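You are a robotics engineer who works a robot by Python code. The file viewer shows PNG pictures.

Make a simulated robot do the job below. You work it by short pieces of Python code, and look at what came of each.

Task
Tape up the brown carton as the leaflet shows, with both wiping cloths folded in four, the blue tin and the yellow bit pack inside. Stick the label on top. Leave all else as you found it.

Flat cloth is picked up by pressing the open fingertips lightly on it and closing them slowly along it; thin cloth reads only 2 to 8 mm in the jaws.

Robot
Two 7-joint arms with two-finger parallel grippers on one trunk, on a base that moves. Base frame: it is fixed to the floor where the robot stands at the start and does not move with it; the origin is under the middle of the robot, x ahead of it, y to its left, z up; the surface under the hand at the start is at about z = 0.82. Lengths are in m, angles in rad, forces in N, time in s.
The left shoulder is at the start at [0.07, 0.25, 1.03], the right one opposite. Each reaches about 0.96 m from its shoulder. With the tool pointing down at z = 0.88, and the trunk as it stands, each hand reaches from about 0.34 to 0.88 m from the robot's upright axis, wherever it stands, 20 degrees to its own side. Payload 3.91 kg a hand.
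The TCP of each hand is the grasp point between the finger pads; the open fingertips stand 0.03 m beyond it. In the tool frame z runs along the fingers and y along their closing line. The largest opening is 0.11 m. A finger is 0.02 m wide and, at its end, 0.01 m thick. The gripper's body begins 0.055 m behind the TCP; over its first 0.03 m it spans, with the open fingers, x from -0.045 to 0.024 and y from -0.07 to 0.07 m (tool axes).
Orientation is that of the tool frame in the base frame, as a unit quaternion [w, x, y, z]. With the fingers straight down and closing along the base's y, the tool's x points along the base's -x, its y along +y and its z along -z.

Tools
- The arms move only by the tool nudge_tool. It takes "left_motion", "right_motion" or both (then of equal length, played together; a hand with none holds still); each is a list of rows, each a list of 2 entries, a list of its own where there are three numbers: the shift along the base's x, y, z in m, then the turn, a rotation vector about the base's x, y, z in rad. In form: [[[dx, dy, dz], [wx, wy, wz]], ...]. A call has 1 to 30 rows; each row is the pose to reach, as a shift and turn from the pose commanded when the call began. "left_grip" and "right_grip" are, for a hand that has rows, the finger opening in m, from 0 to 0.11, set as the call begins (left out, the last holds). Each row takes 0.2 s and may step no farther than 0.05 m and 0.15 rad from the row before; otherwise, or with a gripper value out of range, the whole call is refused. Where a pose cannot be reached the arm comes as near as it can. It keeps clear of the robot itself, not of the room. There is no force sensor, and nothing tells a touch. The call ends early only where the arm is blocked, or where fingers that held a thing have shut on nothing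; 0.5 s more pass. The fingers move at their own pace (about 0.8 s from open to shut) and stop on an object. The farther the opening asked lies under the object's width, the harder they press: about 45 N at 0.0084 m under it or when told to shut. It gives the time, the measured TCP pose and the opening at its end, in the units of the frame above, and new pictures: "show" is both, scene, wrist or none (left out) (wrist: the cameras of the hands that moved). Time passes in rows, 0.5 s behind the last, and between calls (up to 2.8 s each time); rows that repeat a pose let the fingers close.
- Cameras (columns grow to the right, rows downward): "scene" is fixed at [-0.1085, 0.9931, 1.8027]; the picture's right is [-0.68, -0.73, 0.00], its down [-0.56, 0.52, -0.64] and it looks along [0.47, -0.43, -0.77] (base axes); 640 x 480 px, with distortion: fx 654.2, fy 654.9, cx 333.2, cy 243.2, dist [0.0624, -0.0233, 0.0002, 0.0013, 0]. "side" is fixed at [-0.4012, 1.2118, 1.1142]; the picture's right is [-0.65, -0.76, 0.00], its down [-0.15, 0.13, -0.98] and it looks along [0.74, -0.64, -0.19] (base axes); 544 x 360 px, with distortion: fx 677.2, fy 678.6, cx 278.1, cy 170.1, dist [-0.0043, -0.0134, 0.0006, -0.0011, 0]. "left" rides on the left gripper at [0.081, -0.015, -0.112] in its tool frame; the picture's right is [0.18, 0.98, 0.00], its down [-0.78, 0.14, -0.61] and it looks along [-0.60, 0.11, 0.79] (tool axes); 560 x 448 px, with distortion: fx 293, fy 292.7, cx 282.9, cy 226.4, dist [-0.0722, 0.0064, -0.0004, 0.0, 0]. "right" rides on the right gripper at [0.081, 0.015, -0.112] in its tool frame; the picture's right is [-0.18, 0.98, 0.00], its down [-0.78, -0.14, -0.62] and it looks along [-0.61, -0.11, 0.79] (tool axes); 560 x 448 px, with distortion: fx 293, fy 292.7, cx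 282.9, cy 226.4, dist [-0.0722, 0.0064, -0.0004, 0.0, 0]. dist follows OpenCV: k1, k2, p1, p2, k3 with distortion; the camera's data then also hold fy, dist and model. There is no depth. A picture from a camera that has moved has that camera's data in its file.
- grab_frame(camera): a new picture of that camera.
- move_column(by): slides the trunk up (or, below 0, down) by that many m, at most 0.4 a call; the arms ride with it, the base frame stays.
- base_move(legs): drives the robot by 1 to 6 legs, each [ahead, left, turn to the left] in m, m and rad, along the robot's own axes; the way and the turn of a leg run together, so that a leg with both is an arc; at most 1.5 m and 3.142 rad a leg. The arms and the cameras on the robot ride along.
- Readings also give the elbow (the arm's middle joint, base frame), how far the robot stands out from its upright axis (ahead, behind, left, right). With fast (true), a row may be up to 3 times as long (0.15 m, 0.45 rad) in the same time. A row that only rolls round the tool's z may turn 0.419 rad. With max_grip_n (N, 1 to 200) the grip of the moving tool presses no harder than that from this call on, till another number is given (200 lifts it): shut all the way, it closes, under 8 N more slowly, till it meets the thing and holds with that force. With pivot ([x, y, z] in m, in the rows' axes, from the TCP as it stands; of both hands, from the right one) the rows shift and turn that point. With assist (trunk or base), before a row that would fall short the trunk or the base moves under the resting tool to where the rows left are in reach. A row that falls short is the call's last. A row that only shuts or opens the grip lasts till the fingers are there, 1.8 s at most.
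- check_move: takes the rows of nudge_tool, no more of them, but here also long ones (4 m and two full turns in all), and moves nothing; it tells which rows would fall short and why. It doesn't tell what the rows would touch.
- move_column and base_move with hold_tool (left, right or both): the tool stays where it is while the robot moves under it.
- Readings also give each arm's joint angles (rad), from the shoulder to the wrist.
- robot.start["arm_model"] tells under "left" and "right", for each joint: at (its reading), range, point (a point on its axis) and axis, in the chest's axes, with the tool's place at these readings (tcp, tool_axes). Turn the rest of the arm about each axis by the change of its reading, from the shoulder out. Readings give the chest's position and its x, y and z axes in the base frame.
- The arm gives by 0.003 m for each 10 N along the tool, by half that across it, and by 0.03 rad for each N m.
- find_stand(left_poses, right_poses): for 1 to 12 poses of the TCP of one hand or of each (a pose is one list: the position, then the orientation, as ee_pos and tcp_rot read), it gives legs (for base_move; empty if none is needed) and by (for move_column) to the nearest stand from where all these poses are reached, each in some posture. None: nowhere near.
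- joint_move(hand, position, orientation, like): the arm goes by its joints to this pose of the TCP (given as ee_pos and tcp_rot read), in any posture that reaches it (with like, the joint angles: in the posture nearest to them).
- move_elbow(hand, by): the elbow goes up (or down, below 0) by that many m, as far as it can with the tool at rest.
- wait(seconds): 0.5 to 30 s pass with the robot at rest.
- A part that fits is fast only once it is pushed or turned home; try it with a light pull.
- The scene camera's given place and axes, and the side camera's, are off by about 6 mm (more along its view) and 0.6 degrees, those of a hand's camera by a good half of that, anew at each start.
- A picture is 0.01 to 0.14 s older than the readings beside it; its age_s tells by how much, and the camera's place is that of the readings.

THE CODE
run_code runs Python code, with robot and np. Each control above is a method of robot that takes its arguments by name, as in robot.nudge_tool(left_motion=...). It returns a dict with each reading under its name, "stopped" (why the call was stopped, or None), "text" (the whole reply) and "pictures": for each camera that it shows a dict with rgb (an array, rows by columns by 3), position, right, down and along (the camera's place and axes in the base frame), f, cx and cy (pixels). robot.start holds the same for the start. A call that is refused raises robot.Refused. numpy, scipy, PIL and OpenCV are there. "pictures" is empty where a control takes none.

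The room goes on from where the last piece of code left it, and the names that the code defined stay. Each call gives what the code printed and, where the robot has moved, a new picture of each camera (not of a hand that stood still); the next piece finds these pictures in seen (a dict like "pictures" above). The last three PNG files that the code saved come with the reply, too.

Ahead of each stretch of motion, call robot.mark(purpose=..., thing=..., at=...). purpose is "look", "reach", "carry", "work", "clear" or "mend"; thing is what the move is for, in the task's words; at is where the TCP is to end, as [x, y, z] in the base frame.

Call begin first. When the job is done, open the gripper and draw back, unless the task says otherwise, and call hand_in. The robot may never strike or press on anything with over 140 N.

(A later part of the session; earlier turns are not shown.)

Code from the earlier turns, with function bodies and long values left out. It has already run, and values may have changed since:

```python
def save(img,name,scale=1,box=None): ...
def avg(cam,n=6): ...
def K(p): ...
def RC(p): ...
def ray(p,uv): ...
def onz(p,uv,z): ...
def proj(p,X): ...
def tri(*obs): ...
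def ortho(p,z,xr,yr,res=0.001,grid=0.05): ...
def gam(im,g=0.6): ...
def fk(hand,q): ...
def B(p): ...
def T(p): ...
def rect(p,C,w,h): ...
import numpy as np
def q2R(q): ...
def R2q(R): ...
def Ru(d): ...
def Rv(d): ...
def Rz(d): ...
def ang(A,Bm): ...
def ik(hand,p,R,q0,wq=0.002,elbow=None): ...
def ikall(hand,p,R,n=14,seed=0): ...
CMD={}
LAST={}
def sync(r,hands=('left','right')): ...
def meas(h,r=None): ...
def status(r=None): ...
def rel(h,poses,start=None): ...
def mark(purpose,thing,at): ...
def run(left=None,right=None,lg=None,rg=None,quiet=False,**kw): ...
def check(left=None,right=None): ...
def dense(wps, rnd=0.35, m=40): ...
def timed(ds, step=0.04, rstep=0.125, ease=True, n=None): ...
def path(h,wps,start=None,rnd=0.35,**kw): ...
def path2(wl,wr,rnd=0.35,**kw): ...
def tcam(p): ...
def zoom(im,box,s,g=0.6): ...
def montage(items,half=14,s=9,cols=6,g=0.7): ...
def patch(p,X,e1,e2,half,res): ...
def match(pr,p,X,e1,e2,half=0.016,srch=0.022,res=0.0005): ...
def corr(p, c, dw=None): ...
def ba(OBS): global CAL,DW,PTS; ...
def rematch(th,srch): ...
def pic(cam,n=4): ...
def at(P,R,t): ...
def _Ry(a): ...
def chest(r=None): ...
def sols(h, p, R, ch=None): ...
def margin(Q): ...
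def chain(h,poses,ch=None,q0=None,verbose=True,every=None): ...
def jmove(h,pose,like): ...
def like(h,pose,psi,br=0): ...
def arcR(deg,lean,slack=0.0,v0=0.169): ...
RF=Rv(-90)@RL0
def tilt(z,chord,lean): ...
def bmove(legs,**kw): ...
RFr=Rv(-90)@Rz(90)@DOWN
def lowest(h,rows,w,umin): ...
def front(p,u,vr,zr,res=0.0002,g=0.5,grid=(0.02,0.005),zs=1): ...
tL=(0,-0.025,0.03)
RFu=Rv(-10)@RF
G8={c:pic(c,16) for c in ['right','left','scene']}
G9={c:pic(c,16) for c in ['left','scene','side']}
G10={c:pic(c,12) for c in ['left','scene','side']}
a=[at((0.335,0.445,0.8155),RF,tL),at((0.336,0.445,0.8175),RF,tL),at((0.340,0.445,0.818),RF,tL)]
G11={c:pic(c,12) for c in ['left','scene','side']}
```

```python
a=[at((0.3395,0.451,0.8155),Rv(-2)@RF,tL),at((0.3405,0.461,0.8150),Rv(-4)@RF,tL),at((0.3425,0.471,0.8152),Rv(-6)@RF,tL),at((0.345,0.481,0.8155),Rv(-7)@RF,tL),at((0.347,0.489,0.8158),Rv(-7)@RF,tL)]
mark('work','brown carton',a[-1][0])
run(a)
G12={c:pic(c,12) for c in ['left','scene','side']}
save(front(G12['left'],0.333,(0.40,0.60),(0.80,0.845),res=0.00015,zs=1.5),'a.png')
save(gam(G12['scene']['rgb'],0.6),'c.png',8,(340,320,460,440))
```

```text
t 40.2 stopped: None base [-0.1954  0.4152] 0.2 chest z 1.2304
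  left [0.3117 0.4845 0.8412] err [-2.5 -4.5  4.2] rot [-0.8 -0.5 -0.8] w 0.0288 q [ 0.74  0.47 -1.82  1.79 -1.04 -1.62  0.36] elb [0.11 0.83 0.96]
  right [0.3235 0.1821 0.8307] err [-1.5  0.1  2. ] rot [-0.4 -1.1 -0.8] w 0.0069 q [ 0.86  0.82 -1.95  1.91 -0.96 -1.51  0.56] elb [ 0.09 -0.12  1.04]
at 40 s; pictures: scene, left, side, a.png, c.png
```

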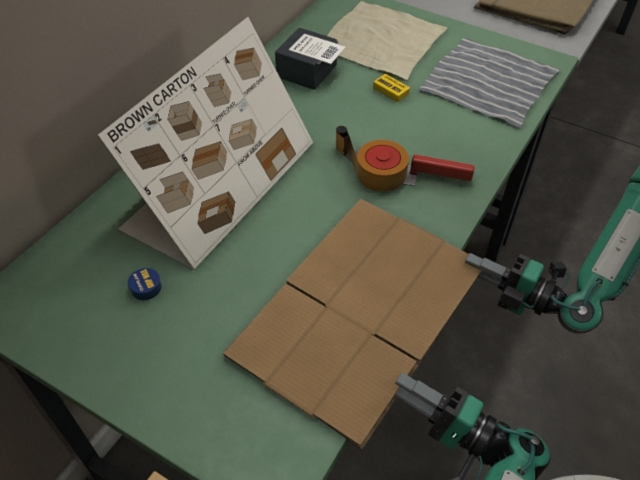

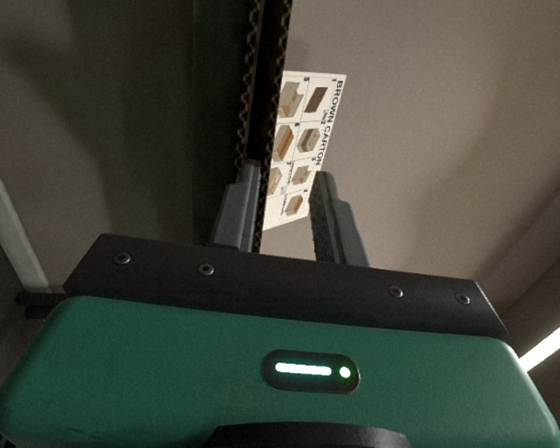

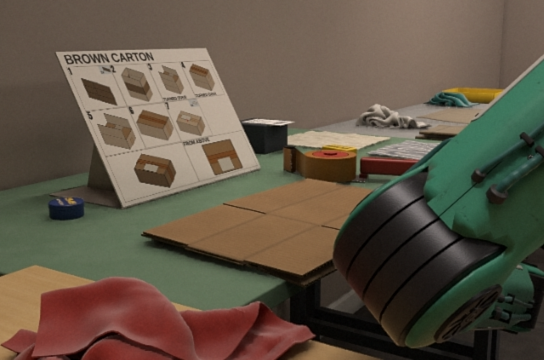

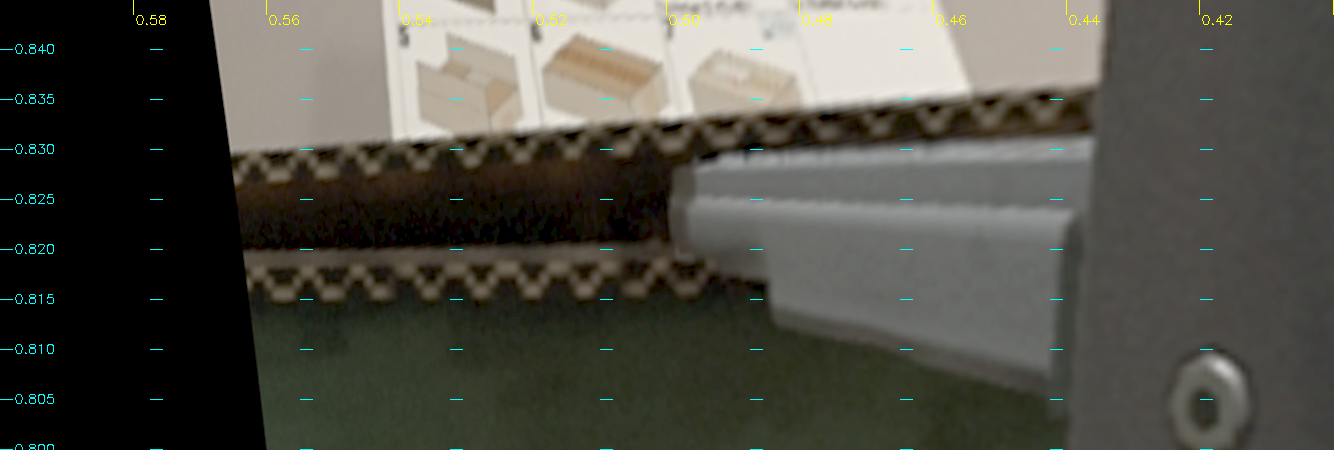

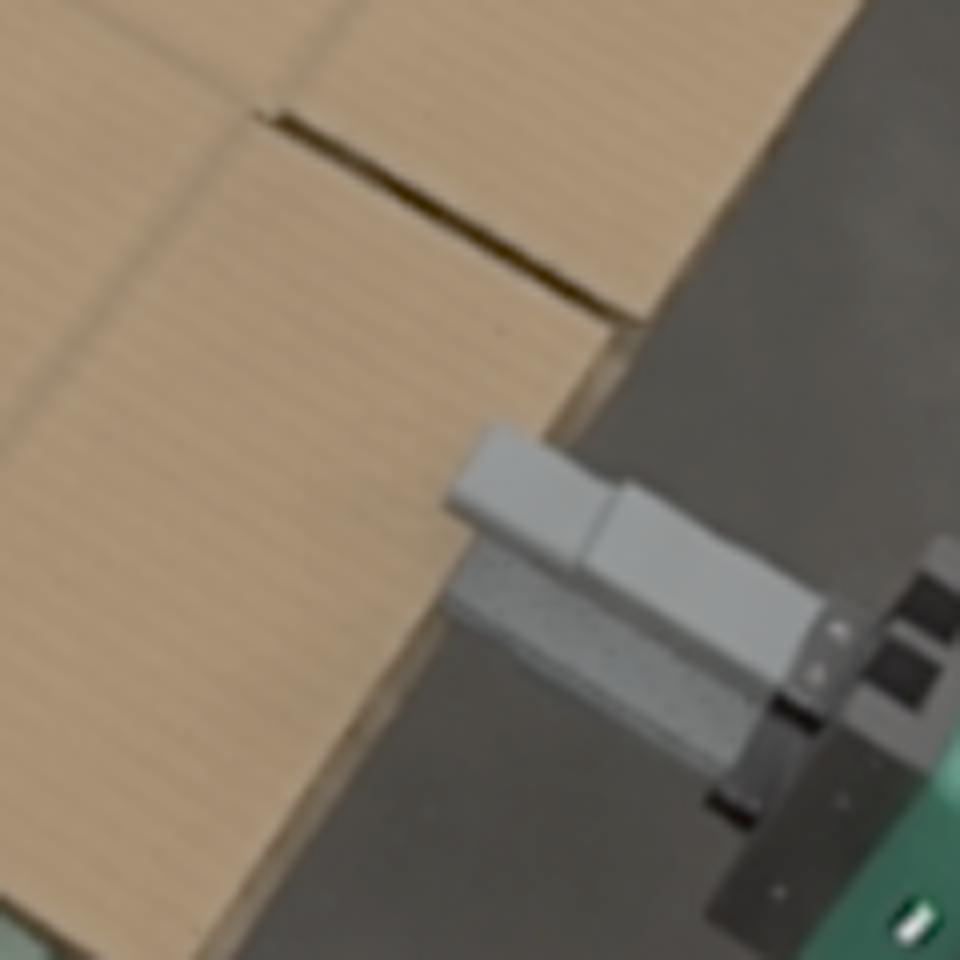

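```python
a=[at((0.3455,0.481,0.8195),Rv(-5)@RF,tL),at((0.347,0.473,0.822),Rz(-1)@Rv(-3)@RF,tL),at((0.350,0.463,0.823),Rz(-2)@Rv(-2)@RF,tL),at((0.353,0.453,0.8235),Rz(-2.5)@Rv(-1)@RF,tL),at((0.3555,0.444,0.8235),Rz(-2.5)@RF,tL)]
mark('work','brown carton',a[-1][0])
run(a)
G13={c:pic(c,12) for c in ['left','scene','side']}
save(front(G13['left'],0.333,(0.37,0.57),(0.80,0.85),res=0.00015,zs=1.5),'a.png')
save(gam(G13['scene']['rgb'],0.6),'c.png',8,(350,310,470,430))
```

```text
t 41.8 stopped: None base [-0.1954  0.4153] 0.2 chest z 1.2302
  left [0.3254 0.4461 0.8489] err [-0.1  0.8  0.4] rot [ 0.  -0.   0.3] w 0.0297 q [ 0.77  0.41 -1.78  1.81 -0.88 -1.56  0.26] elb [0.13 0.81 0.96]
  right [0.3252 0.1813 0.829 ] err [ 0.2 -0.7  0.3] rot [-0.4  0.1 -0.5] w 0.0066 q [ 0.87  0.83 -1.95  1.92 -0.94 -1.49  0.56] elb [ 0.09 -0.12  1.04]
at 42 s; pictures: scene, left, side, a.png, c.png
```

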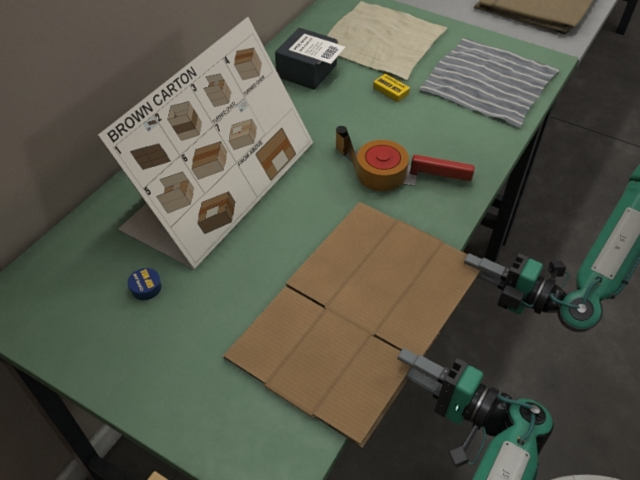

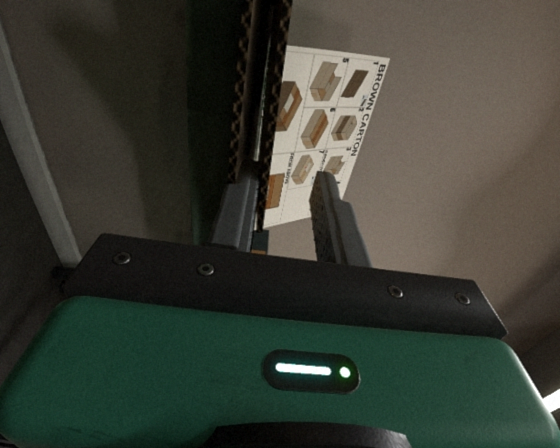

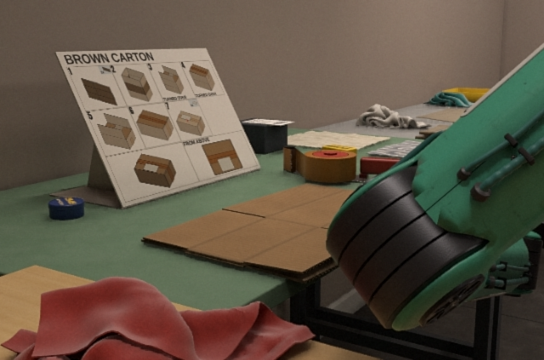

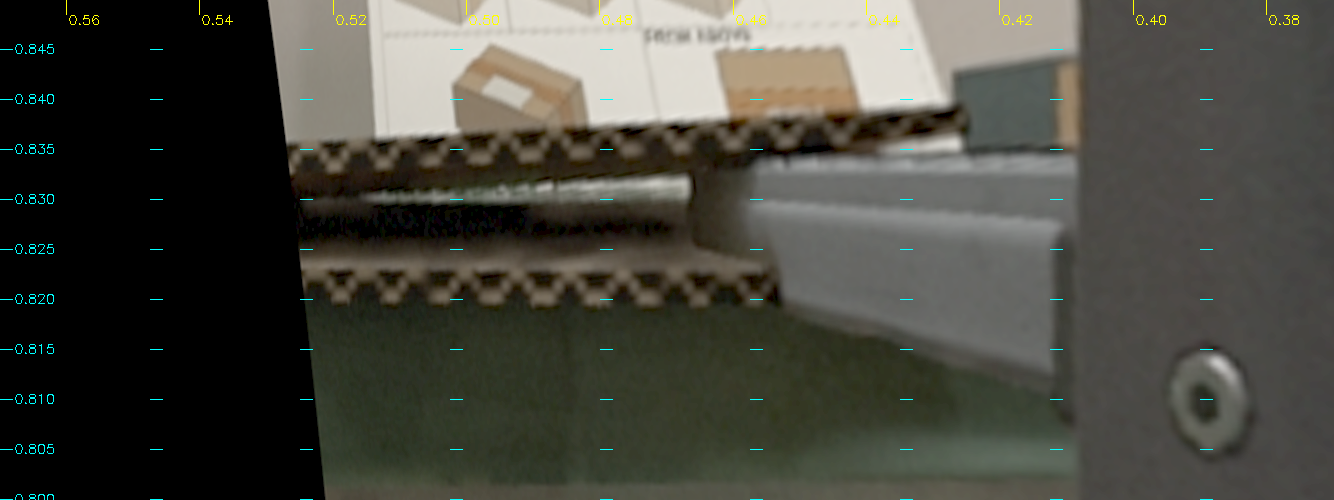

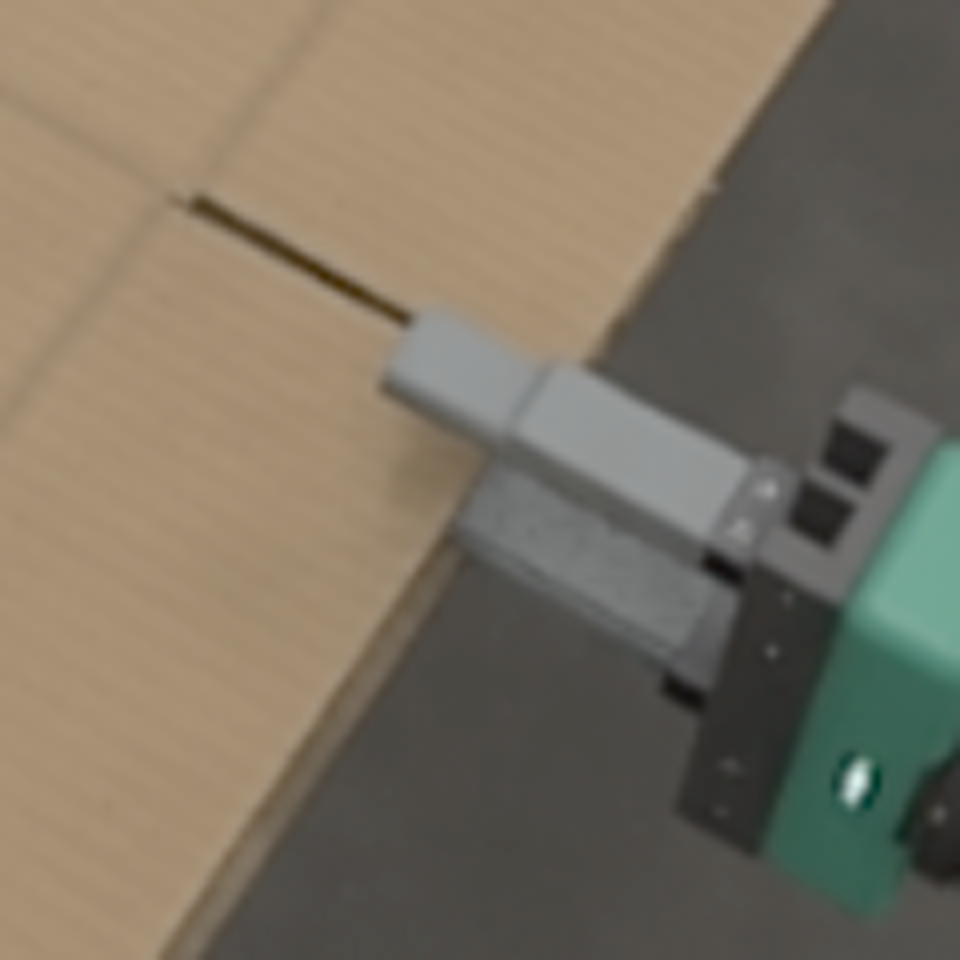

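```python
RLy=Rz(-2.5)@RF
p0=CMD['left'][0].copy()
a=[(p0+[0,0.001,-0.004],RLy),(p0+[0,0.001,-0.009],RLy),(p0+[0,0.001,-0.011],RLy),(p0+[0,0.001,-0.011],RLy)]
mark('work','brown carton',a[-1][0])
run(a,lg=0.0,max_grip_n=45)
p1=CMD['right'][0].copy()
run(None,[(p1+[0,0,-0.007],RFr),(p1+[0,0,-0.013],RFr)],rg=0.035)
G14={c:pic(c,8) for c in ['left','right']}
save(np.vstack([front(G14['left'],0.333,(0.37,0.57),(0.80,0.85),res=0.00015,zs=1.2),front(G14['right'],0.321,(0.11,0.31),(0.80,0.85),res=0.00015,zs=1.2)]),'a.png')
```

```text
t 42.6 stopped: None base [-0.1954  0.4153] 0.2 chest z 1.2302
  left [0.3248 0.4464 0.8373] err [-0.7  0.1 -0.2] rot [-0.4  0.3 -0.4] w 0.0021 q [ 0.76  0.41 -1.78  1.79 -0.89 -1.54  0.28] elb [0.13 0.81 0.96]
  right [0.3252 0.1824 0.8283] err [ 0.2  0.4 -0.4] rot [-0.   0.2 -0.3] w 0.0069 q [ 0.87  0.83 -1.95  1.92 -0.94 -1.49  0.56] elb [ 0.09 -0.12  1.04]
t 43.5 stopped: None base [-0.1954  0.4153] 0.2 chest z 1.2305
  left [0.325  0.4465 0.8374] err [-0.5  0.2 -0.1] rot [-0.2  0.3 -0.3] w 0.0021 q [ 0.76  0.41 -1.78  1.79 -0.89 -1.54  0.28] elb [0.13 0.81 0.96]
  right [0.3246 0.1816 0.816 ] err [-0.4 -0.4  0.3] rot [-0.   0.3  0.2] w 0.0348 q [ 0.87  0.82 -1.97  1.88 -0.95 -1.49  0.6 ] elb [ 0.09 -0.11  1.04]
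at 43 s; pictures: scene, right, left, side, a.png
```

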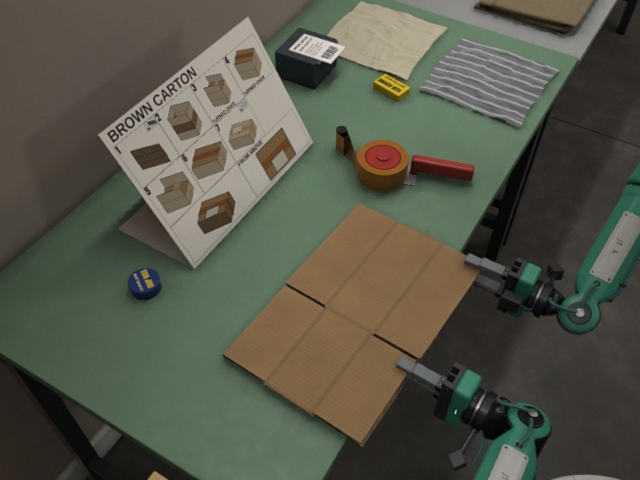

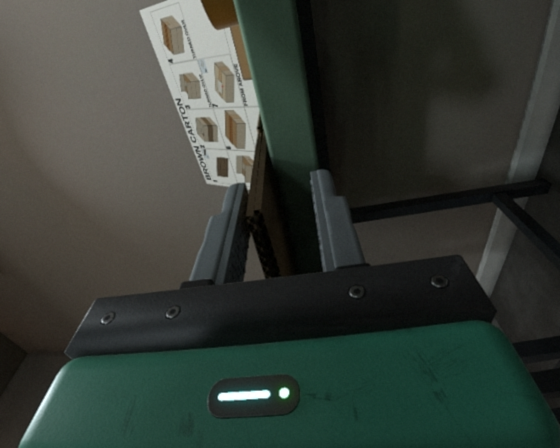

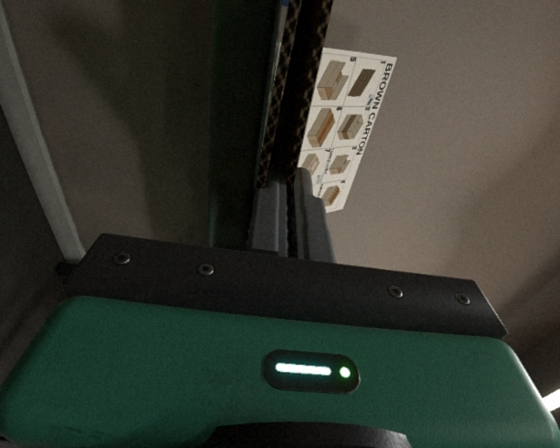

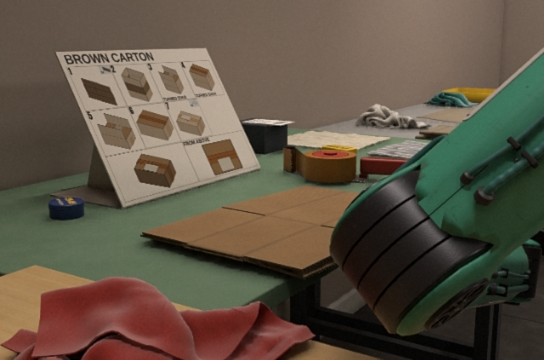

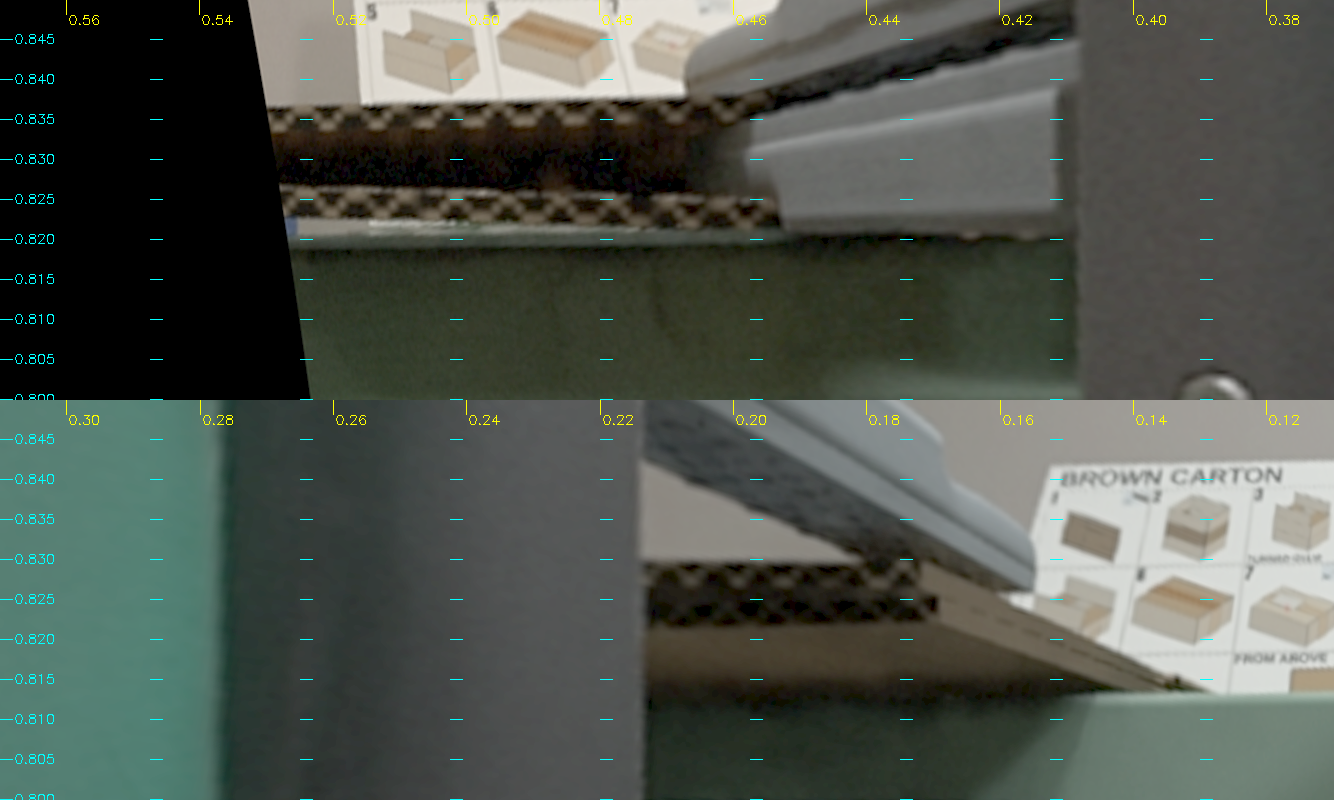

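```python
pL0=CMD['left'][0].copy();Bv=0.4235
def stage1(beta,lift,yaw):
    b=np.radians(beta);Bz=0.828+lift+0.255*np.sin(b)
    L_=(np.array([pL0[0]-0.011*(yaw+2.5)/2.5,pL0[1],pL0[2]+Bz-0.828]),Rz(yaw)@RF)
    ev_=Bv-0.2315*np.cos(b);ez_=Bz-0.2315*np.sin(b)+0.0045/np.cos(b)
    return L_,(np.array([0.325,ev_-0.01,ez_-0.0175]),RFr)
S_=[stage1(be,min(0.010,be*0.0007),min(0,-2.5+be/8)) for be in (2,5,9,14,19,23,25)]
mark('work','brown carton',S_[-1][0][0])
run([s[0] for s in S_],[s[1] for s in S_])
```

```text
t 45.4 stopped: None base [-0.1954  0.4153] 0.2 chest z 1.2298
  left [0.3137 0.4467 0.9553] err [-0.8  0.4  0. ] rot [ 0.2  0.4 -0.1] w 0.0021 q [ 0.86  0.44 -1.7   2.07 -0.77 -1.69  0.03] elb [0.15 0.82 0.98]
  right [0.3251 0.2042 0.8358] err [0.1 0.5 0.4] rot [-0.   0.3  0.2] w 0.0348 q [ 0.88  0.79 -1.95  1.94 -0.92 -1.51  0.52] elb [ 0.1  -0.11  1.04]
at 45 s; pictures: scene, right, left, side
```

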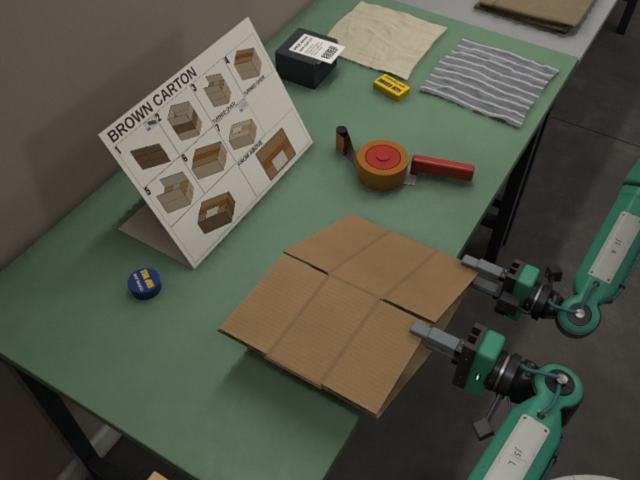

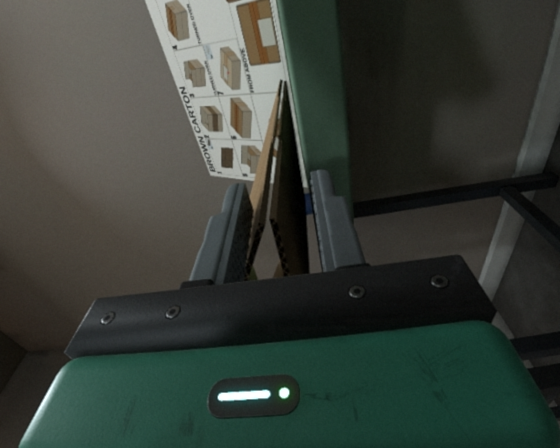

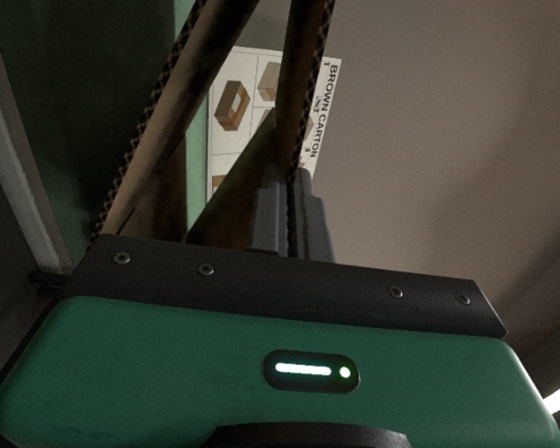

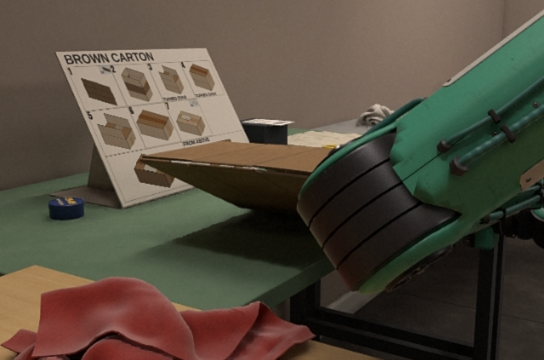

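```python
S_=[stage1(be,0.010,0) for be in (28,33,39,45,49,51)]
mark('work','brown carton',S_[-1][0][0])
run([s[0] for s in S_],[s[1] for s in S_],rg=0.042)
G15={c:pic(c,6) for c in ['left','right','scene']}
save(front(G15['right'],0.321,(0.18,0.40),(0.80,0.90),res=0.0002,zs=1),'a.png')
```

```text
t 47.5 stopped: None base [-0.1954  0.4153] 0.2 chest z 1.2301
  left [0.3141 0.4463 1.0452] err [-0.4 -0.  -0.5] rot [-0.1 -0.1 -0.2] w 0.0021 q [ 0.95  0.43 -1.59  2.22 -0.65 -1.76 -0.12] elb [0.17 0.81 1.01]
  right [0.3251 0.2676 0.8462] err [ 0.1 -0.2  0.3] rot [0.1 0.4 0.1] w 0.0417 q [ 0.87  0.66 -1.91  1.93 -0.87 -1.58  0.42] elb [ 0.12 -0.06  1.01]
at 48 s; pictures: scene, right, left, side, a.png
```

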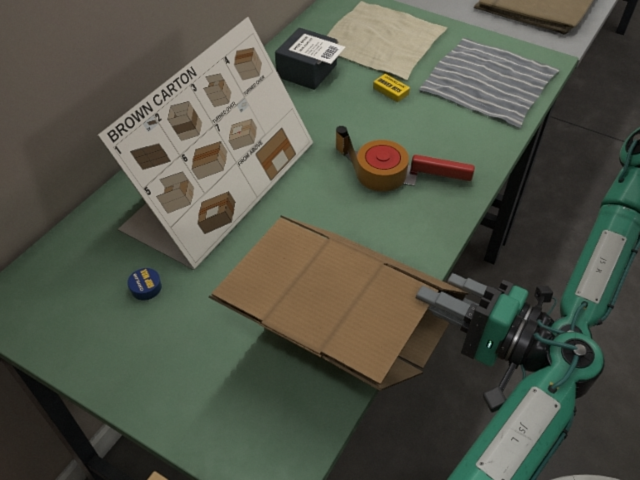

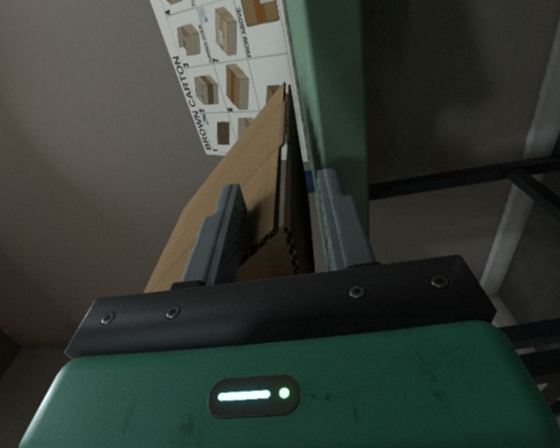

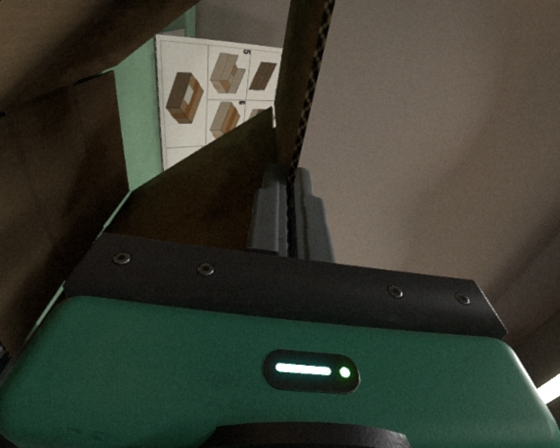

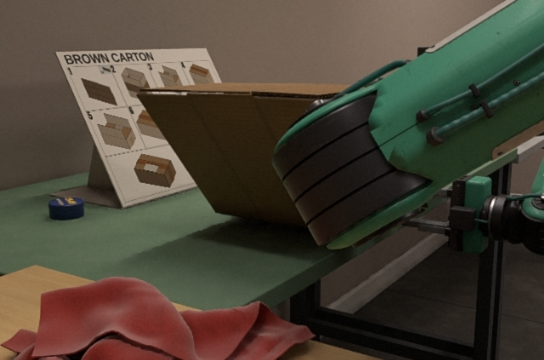

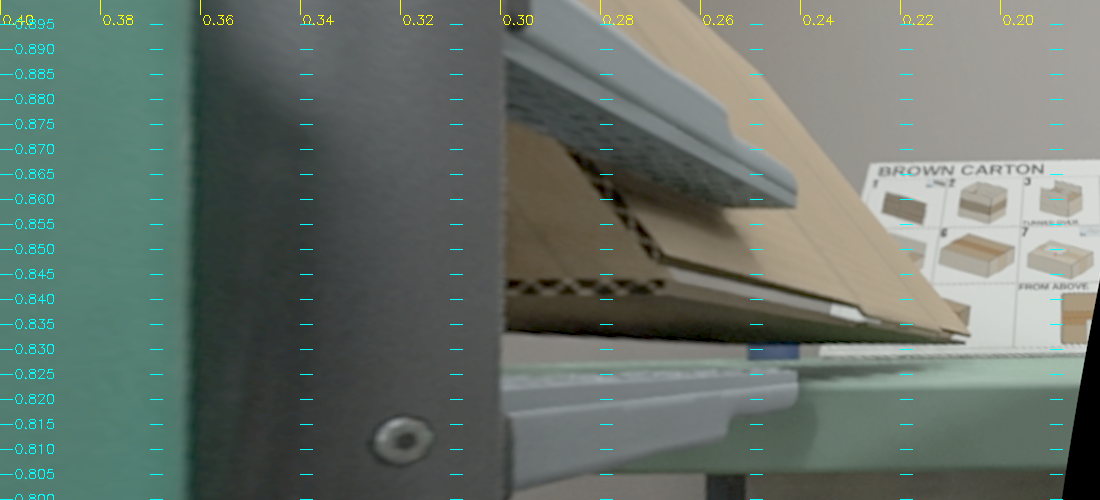

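```python
Bz=0.838+0.255*np.sin(np.radians(51))
def fork(beta):
    b=np.radians(beta);return (np.array([0.325,Bv-0.2315*np.cos(b)-0.01,Bz-0.2315*np.sin(b)+0.0045/np.cos(b)-0.0175]),RFr)
b=[fork(48),fork(43),fork(38),fork(35)]
mark('clear','brown carton',b[-1][0])
run(None,b)
G16={c:pic(c,6) for c in ['left','right','scene']}
save(front(G16['right'],0.321,(0.15,0.37),(0.82,0.94),res=0.0002,zs=1),'a.png')
```

```text
t 48.8 stopped: None base [-0.1954  0.4153] 0.2 chest z 1.2296
  left [0.3139 0.4461 1.0456] err [-0.6 -0.2 -0.1] rot [-0.1 -0.1 -0.2] w 0.0021 q [ 0.95  0.42 -1.59  2.23 -0.65 -1.76 -0.12] elb [0.18 0.81 1.01]
  right [0.3248 0.2239 0.8914] err [-0.2  0.1  0. ] rot [0.  0.3 0.1] w 0.0417 q [ 0.94  0.8  -1.92  2.08 -0.85 -1.54  0.4 ] elb [ 0.11 -0.11  1.05]
at 49 s; pictures: scene, right, side, a.png
```

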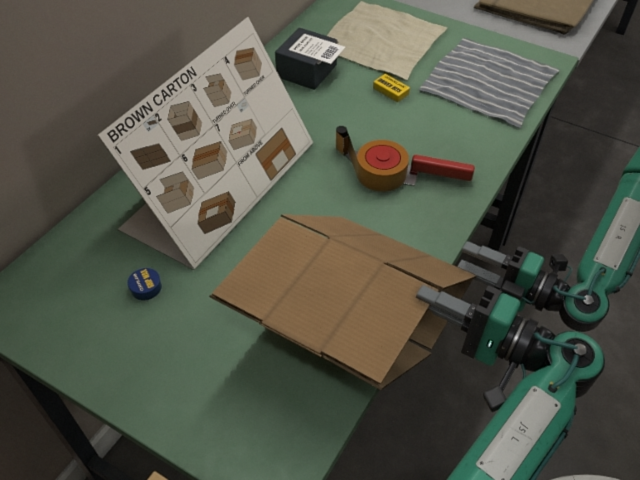

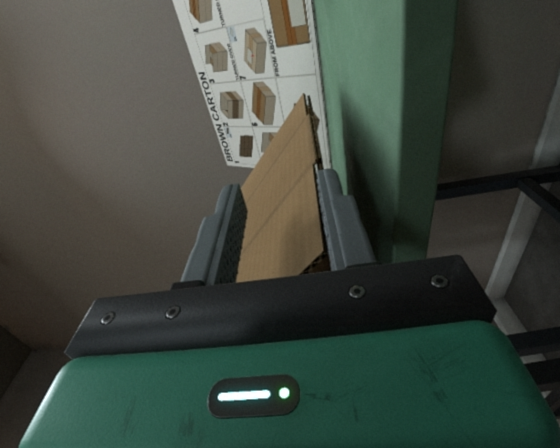

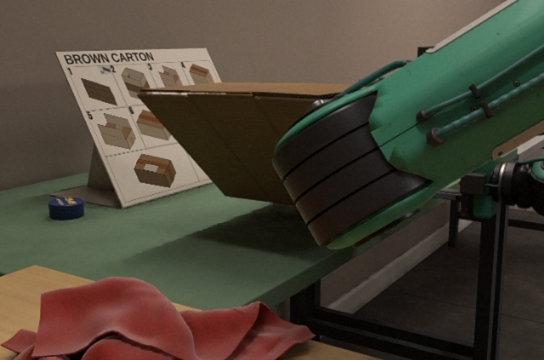

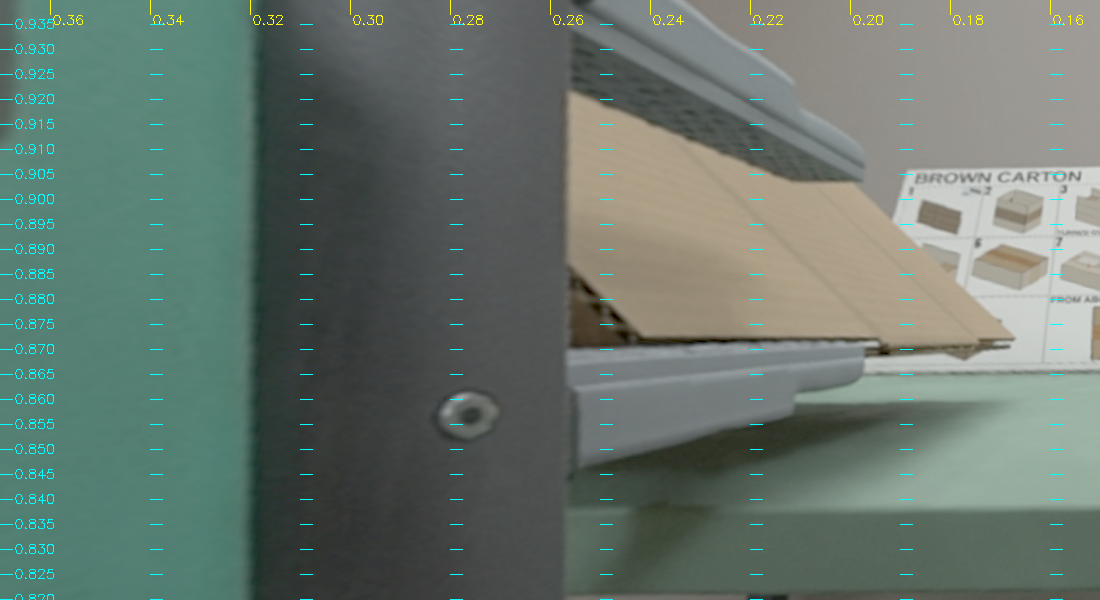

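```python
pR=(np.array([0.330,0.328,0.8675]),RFr)
b=path('right',[((0.268,0.222,0.889),RFr),((0.268,0.328,0.8675),RFr),pR],rnd=0.3,step=0.035)
print([p.round(3) for p,R in b])
mark('reach','brown carton',pR[0])
run(None,b,rg=0.036)
G17={c:pic(c,6) for c in ['right','scene']}
save(front(G17['right'],0.324,(0.22,0.42),(0.83,0.92),res=0.0002,zs=1),'a.png')
```

```text
[array([0.308, 0.223, 0.891]), array([0.278, 0.223, 0.889]), array([0.268, 0.249, 0.884]), array([0.268, 0.279, 0.877]), array([0.268, 0.309, 0.871]), array([0.286, 0.328, 0.868]), array([0.316, 0.328, 0.868]), array([0.33 , 0.328, 0.868])]
t 51.0 stopped: None base [-0.1954  0.4153] 0.2 chest z 1.2303
  left [0.3135 0.4466 1.0454] err [-1.   0.2 -0.3] rot [-0.3 -0.2 -0.2] w 0.0021 q [ 0.95  0.42 -1.59  2.23 -0.65 -1.76 -0.12] elb [0.18 0.81 1.01]
  right [0.3301 0.3286 0.867 ] err [ 0.1  0.6 -0.5] rot [-0. -0.  0.] w 0.0357 q [ 0.87  0.53 -1.86  1.92 -0.82 -1.63  0.32] elb [ 0.14 -0.02  1.  ]
at 51 s; pictures: scene, right, side, a.png
```

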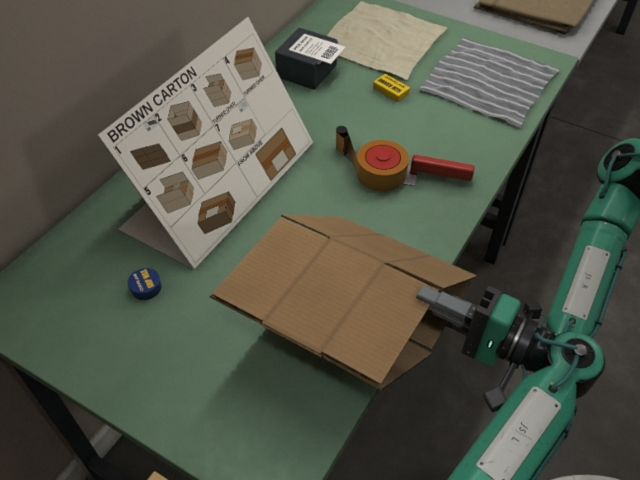

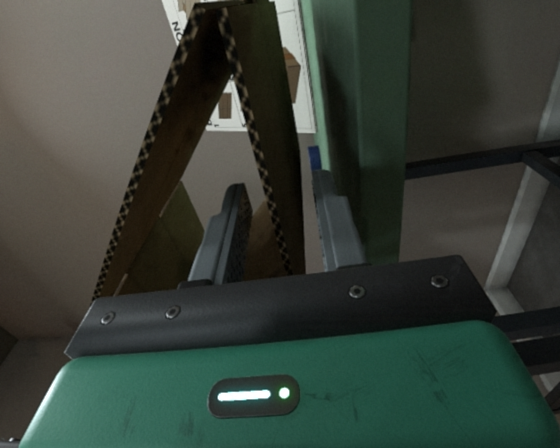

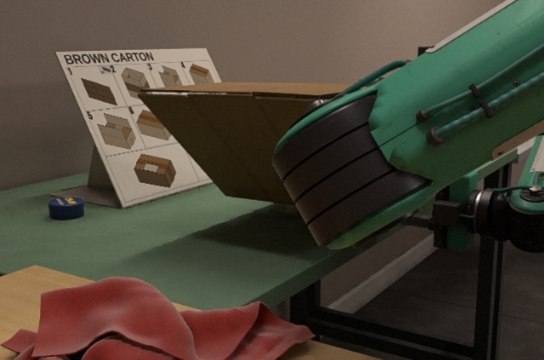

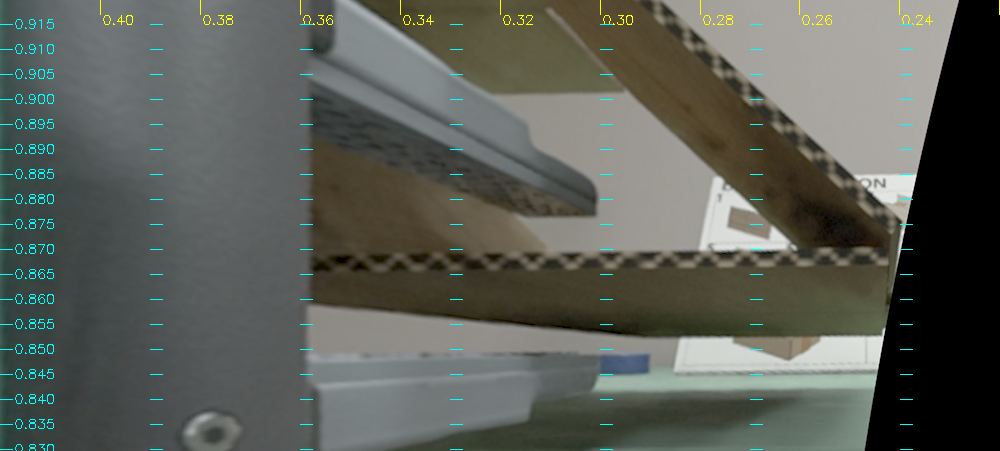

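```python
mark('work','brown carton',CMD['right'][0])
run(None,[CMD['right']],rg=0.0,max_grip_n=45)
pl,pr=CMD['left'][0].copy(),CMD['right'][0].copy();b0=np.radians(43.3);LL=0.256
def erect(beta):
    b=np.radians(beta);d=np.array([0,LL*(np.cos(b)-np.cos(b0)),LL*(np.sin(b)-np.sin(b0))])
    s=min((beta-43.3)/(90-43.3),1.15);q=pr+np.array([0,0.10*s,-0.005*min(s,1)])
    return (pl+(q-pr)+d,RF),(q,RFr)
E_=[erect(x) for x in (46,54,63,72,81,90,98,103,104,100,94,90)]
l9,r9=E_[-1]
def pitch(al):
    R=Rv(al);q=r9[0]+np.array([-0.06*al/90,0,0]);q[2]=max(r9[0][2],0.835+0.268*np.sin(np.radians(al))+0.025*(1-al/90))
    return (q+R@(l9[0]-r9[0]),R@RF),(q,R@RFr)
P_=[pitch(x) for x in (3,9,16,23,30,37,44,51,58,65,72,79,86,90)]
print(l9[0],r9[0],P_[-1][0][0],P_[-1][1][0])
al=[s[0] for s in E_+P_];ar=[s[1] for s in E_+P_]
check(al,ar)
chain('left',al,q0=np.array(LAST['r']['left_joint angles']));chain('right',ar,q0=np.array(LAST['r']['right_joint angles']));
```

```text
t 52.1 stopped: None base [-0.1954  0.4153] 0.2 chest z 1.2303
  left [0.314 0.447 1.046] err [-0.5  0.7  0.3] rot [-0.  -0.1 -0.1] w 0.0021 q [ 0.95  0.43 -1.59  2.23 -0.65 -1.76 -0.12] elb [0.18 0.81 1.01]
  right [0.33   0.3282 0.8667] err [-0.   0.2 -0.8] rot [0.1 0.3 0.1] w 0.0027 q [ 0.87  0.53 -1.86  1.92 -0.81 -1.63  0.32] elb [ 0.14 -0.02  1.  ]
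[0.3145 0.36   1.1211] [0.33   0.428  0.8625] [0.5286 0.36   1.1185] [0.27  0.428 1.103]
every row is in reach
left branch None cost 3.7 min margin 0.13 at 14
    0 [0.31 0.44 1.05] [ 1.    0.41 -1.61  2.22 -0.61 -1.78 -0.11] psi 70 el [0.19 0.81 1.03]
    3 [0.31 0.4  1.11] [ 0.79  0.23 -1.29  2.21 -0.69 -1.7  -0.46] psi 50 el [0.16 0.74 0.96]
    6 [0.31 0.34 1.12] [ 0.64  0.   -1.18  2.08 -0.84 -1.59 -0.63] psi 35 el [0.12 0.65 0.91]
    9 [0.31 0.33 1.12] [ 0.64 -0.01 -1.19  2.06 -0.84 -1.59 -0.62] psi 35 el [0.12 0.64 0.91]
    12 [0.33 0.36 1.13] [ 0.66  0.02 -1.12  2.12 -0.74 -1.62 -0.68] psi 35 el [0.13 0.66 0.92]
    15 [0.4  0.36 1.2 ] [ 1.56  0.2  -1.44  1.94  0.42 -1.78 -0.05] psi 85 el [0.27 0.72 1.23]
    18 [0.47 0.36 1.23] [ 1.87  0.19 -1.59  1.6   1.07 -1.48 -0.14] psi 100 el [0.25 0.72 1.35]
    21 [0.51 0.36 1.21] [ 1.81  0.09 -1.54  1.22  1.38 -1.52 -0.45] psi 95 el [0.26 0.68 1.33]
    24 [0.53 0.36 1.14] [ 1.73 -0.03 -1.59  0.86  1.65 -1.61 -0.69] psi 95 el [0.27 0.63 1.29]
    25 [0.53 0.36 1.12] [ 1.71 -0.06 -1.6   0.79  1.69 -1.63 -0.73] psi 95 el [0.27 0.62 1.28]
right branch None cost 2.3 min margin 0.20 at 15
    0 [0.33 0.33 0.87] [ 0.88  0.51 -1.86  1.9  -0.81 -1.63  0.32] psi 80 el [ 0.15 -0.01  1.  ]
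    3 [0.33 0.39 0.86] [ 0.51  0.4  -1.42  1.82 -1.03 -1.38  0.06] psi 50 el [0.06 0.03 0.9 ]
    6 [0.33 0.44 0.86] [ 0.44  0.25 -1.35  1.73 -1.09 -1.34 -0.01] psi 40 el [0.05 0.08 0.88]
    9 [0.33 0.44 0.86] [ 0.44  0.25 -1.35  1.73 -1.09 -1.34 -0.01] psi 40 el [0.05 0.08 0.88]
    12 [0.33 0.43 0.87] [ 0.57  0.31 -1.48  1.81 -0.93 -1.46  0.01] psi 50 el [0.09 0.06 0.9 ]
    15 [0.31 0.43 0.96] [ 1.08  0.3  -1.71  2.09 -0.14 -1.81  0.11] psi 75 el [0.22 0.07 1.04]
    18 [0.3  0.43 1.03] [ 1.71  0.24 -1.88  2.17  0.78 -1.6   0.46] psi 105 el [0.27 0.09 1.28]
    21 [0.29 0.43 1.08] [ 1.84  0.3  -1.74  2.09  1.32 -1.46  0.25] psi 105 el [0.25 0.07 1.33]
    24 [0.27 0.43 1.1 ] [ 1.88  0.31 -1.72  1.94  1.75 -1.42  0.03] psi 105 el [0.25 0.06 1.34]
    25 [0.27 0.43 1.1 ] [ 1.87  0.31 -1.72  1.91  1.82 -1.43 -0.01] psi 105 el [0.25 0.06 1.34]
at 52 s; pictures: scene, right, side
```

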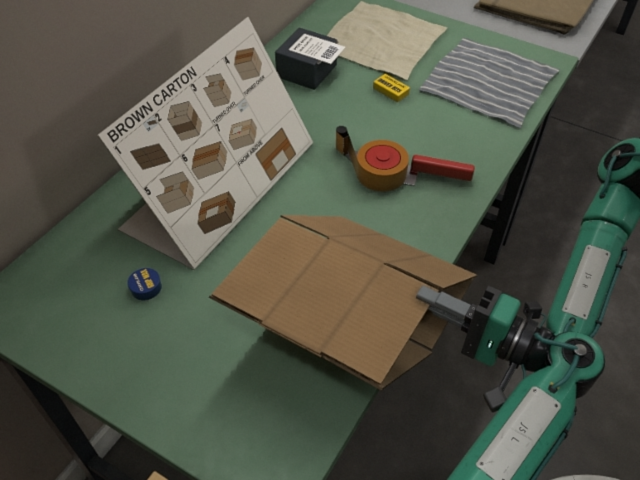

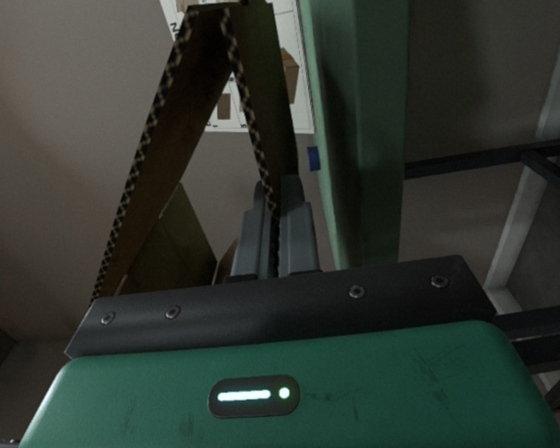

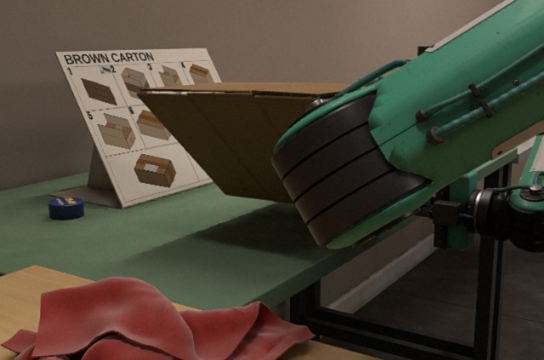

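```python
mark('work','brown carton',E_[-1][0][0])
run([s[0] for s in E_],[s[1] for s in E_])
```

```text
t 54.9 stopped: None base [-0.1954  0.4153] 0.2 chest z 1.23
  left [0.314  0.3594 1.1219] err [-0.5 -0.6  0.8] rot [ 0.4 -0.6 -0.1] w 0.0021 q [ 0.84  0.12 -1.32  2.14 -0.7  -1.75 -0.48] elb [0.17 0.69 0.97]
  right [0.3301 0.4286 0.8619] err [ 0.1  0.6 -0.6] rot [0.3 0.7 0.1] w 0.0027 q [ 0.84  0.28 -1.82  1.76 -0.77 -1.67  0.24] elb [0.16 0.07 0.97]
at 55 s; pictures: scene, right, left, side
```

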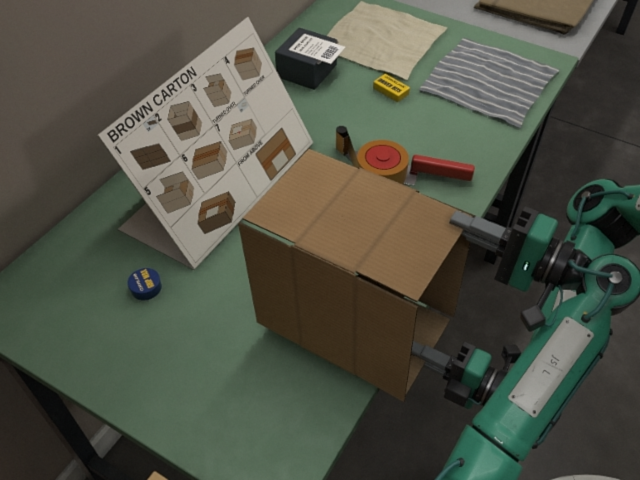

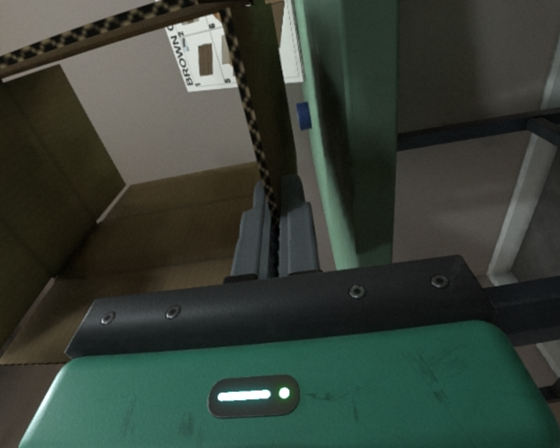

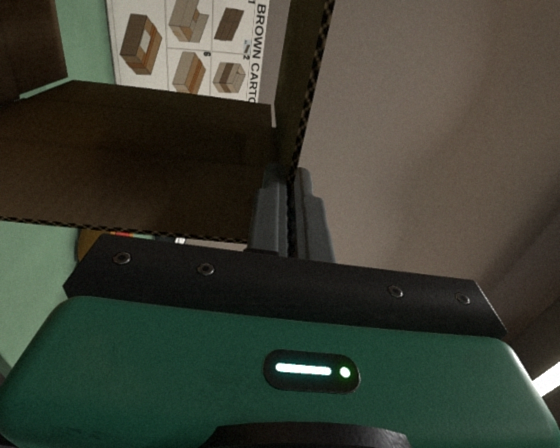

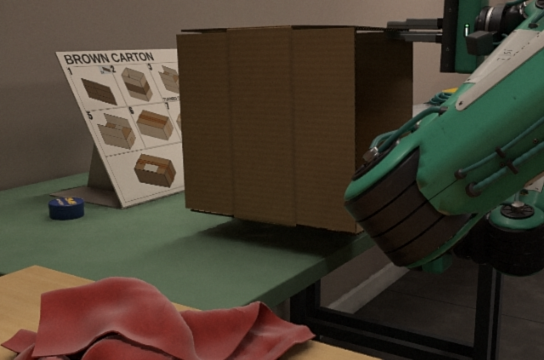

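```python
mark('carry','brown carton',P_[-1][0][0])
run([s[0] for s in P_],[s[1] for s in P_])
mark('carry','brown carton',P_[-1][0][0]+[0.14,0,0])
r=bmove([[0.14,0,0]])
```

```text
t 58.1 stopped: None base [-0.1954  0.4153] 0.2 chest z 1.2306
  left [0.5281 0.3601 1.1187] err [-0.5  0.1  0.2] rot [ 0.3 -0.4 -0.2] w 0.0021 q [ 1.39 -0.17 -0.8   0.83  0.83 -1.98 -0.82] elb [0.26 0.59 1.17]
  right [0.2696 0.4282 1.1045] err [-0.4  0.2  1.5] rot [0.1 0.1 0.3] w 0.0027 q [ 1.38  0.26 -1.19  1.92  1.5  -1.94  0.04] elb [0.26 0.08 1.17]
t 59.7 stopped: None base [-0.0513  0.4158] 0.09 chest z 1.2305
  left [0.67   0.3604 1.121 ] err [-0.5  0.1  0.2] rot [ 0.3 -0.4 -0.2] w 0.0021 q [ 1.39 -0.17 -0.8   0.84  0.83 -1.99 -0.81] elb [0.41 0.59 1.17]
  right [0.4119 0.4292 1.1062] err [-0.4  0.2  1.5] rot [0.1 0.1 0.3] w 0.0027 q [ 1.38  0.26 -1.19  1.92  1.51 -1.94  0.05] elb [0.41 0.08 1.16]
at 60 s; pictures: scene, right, left, side
```

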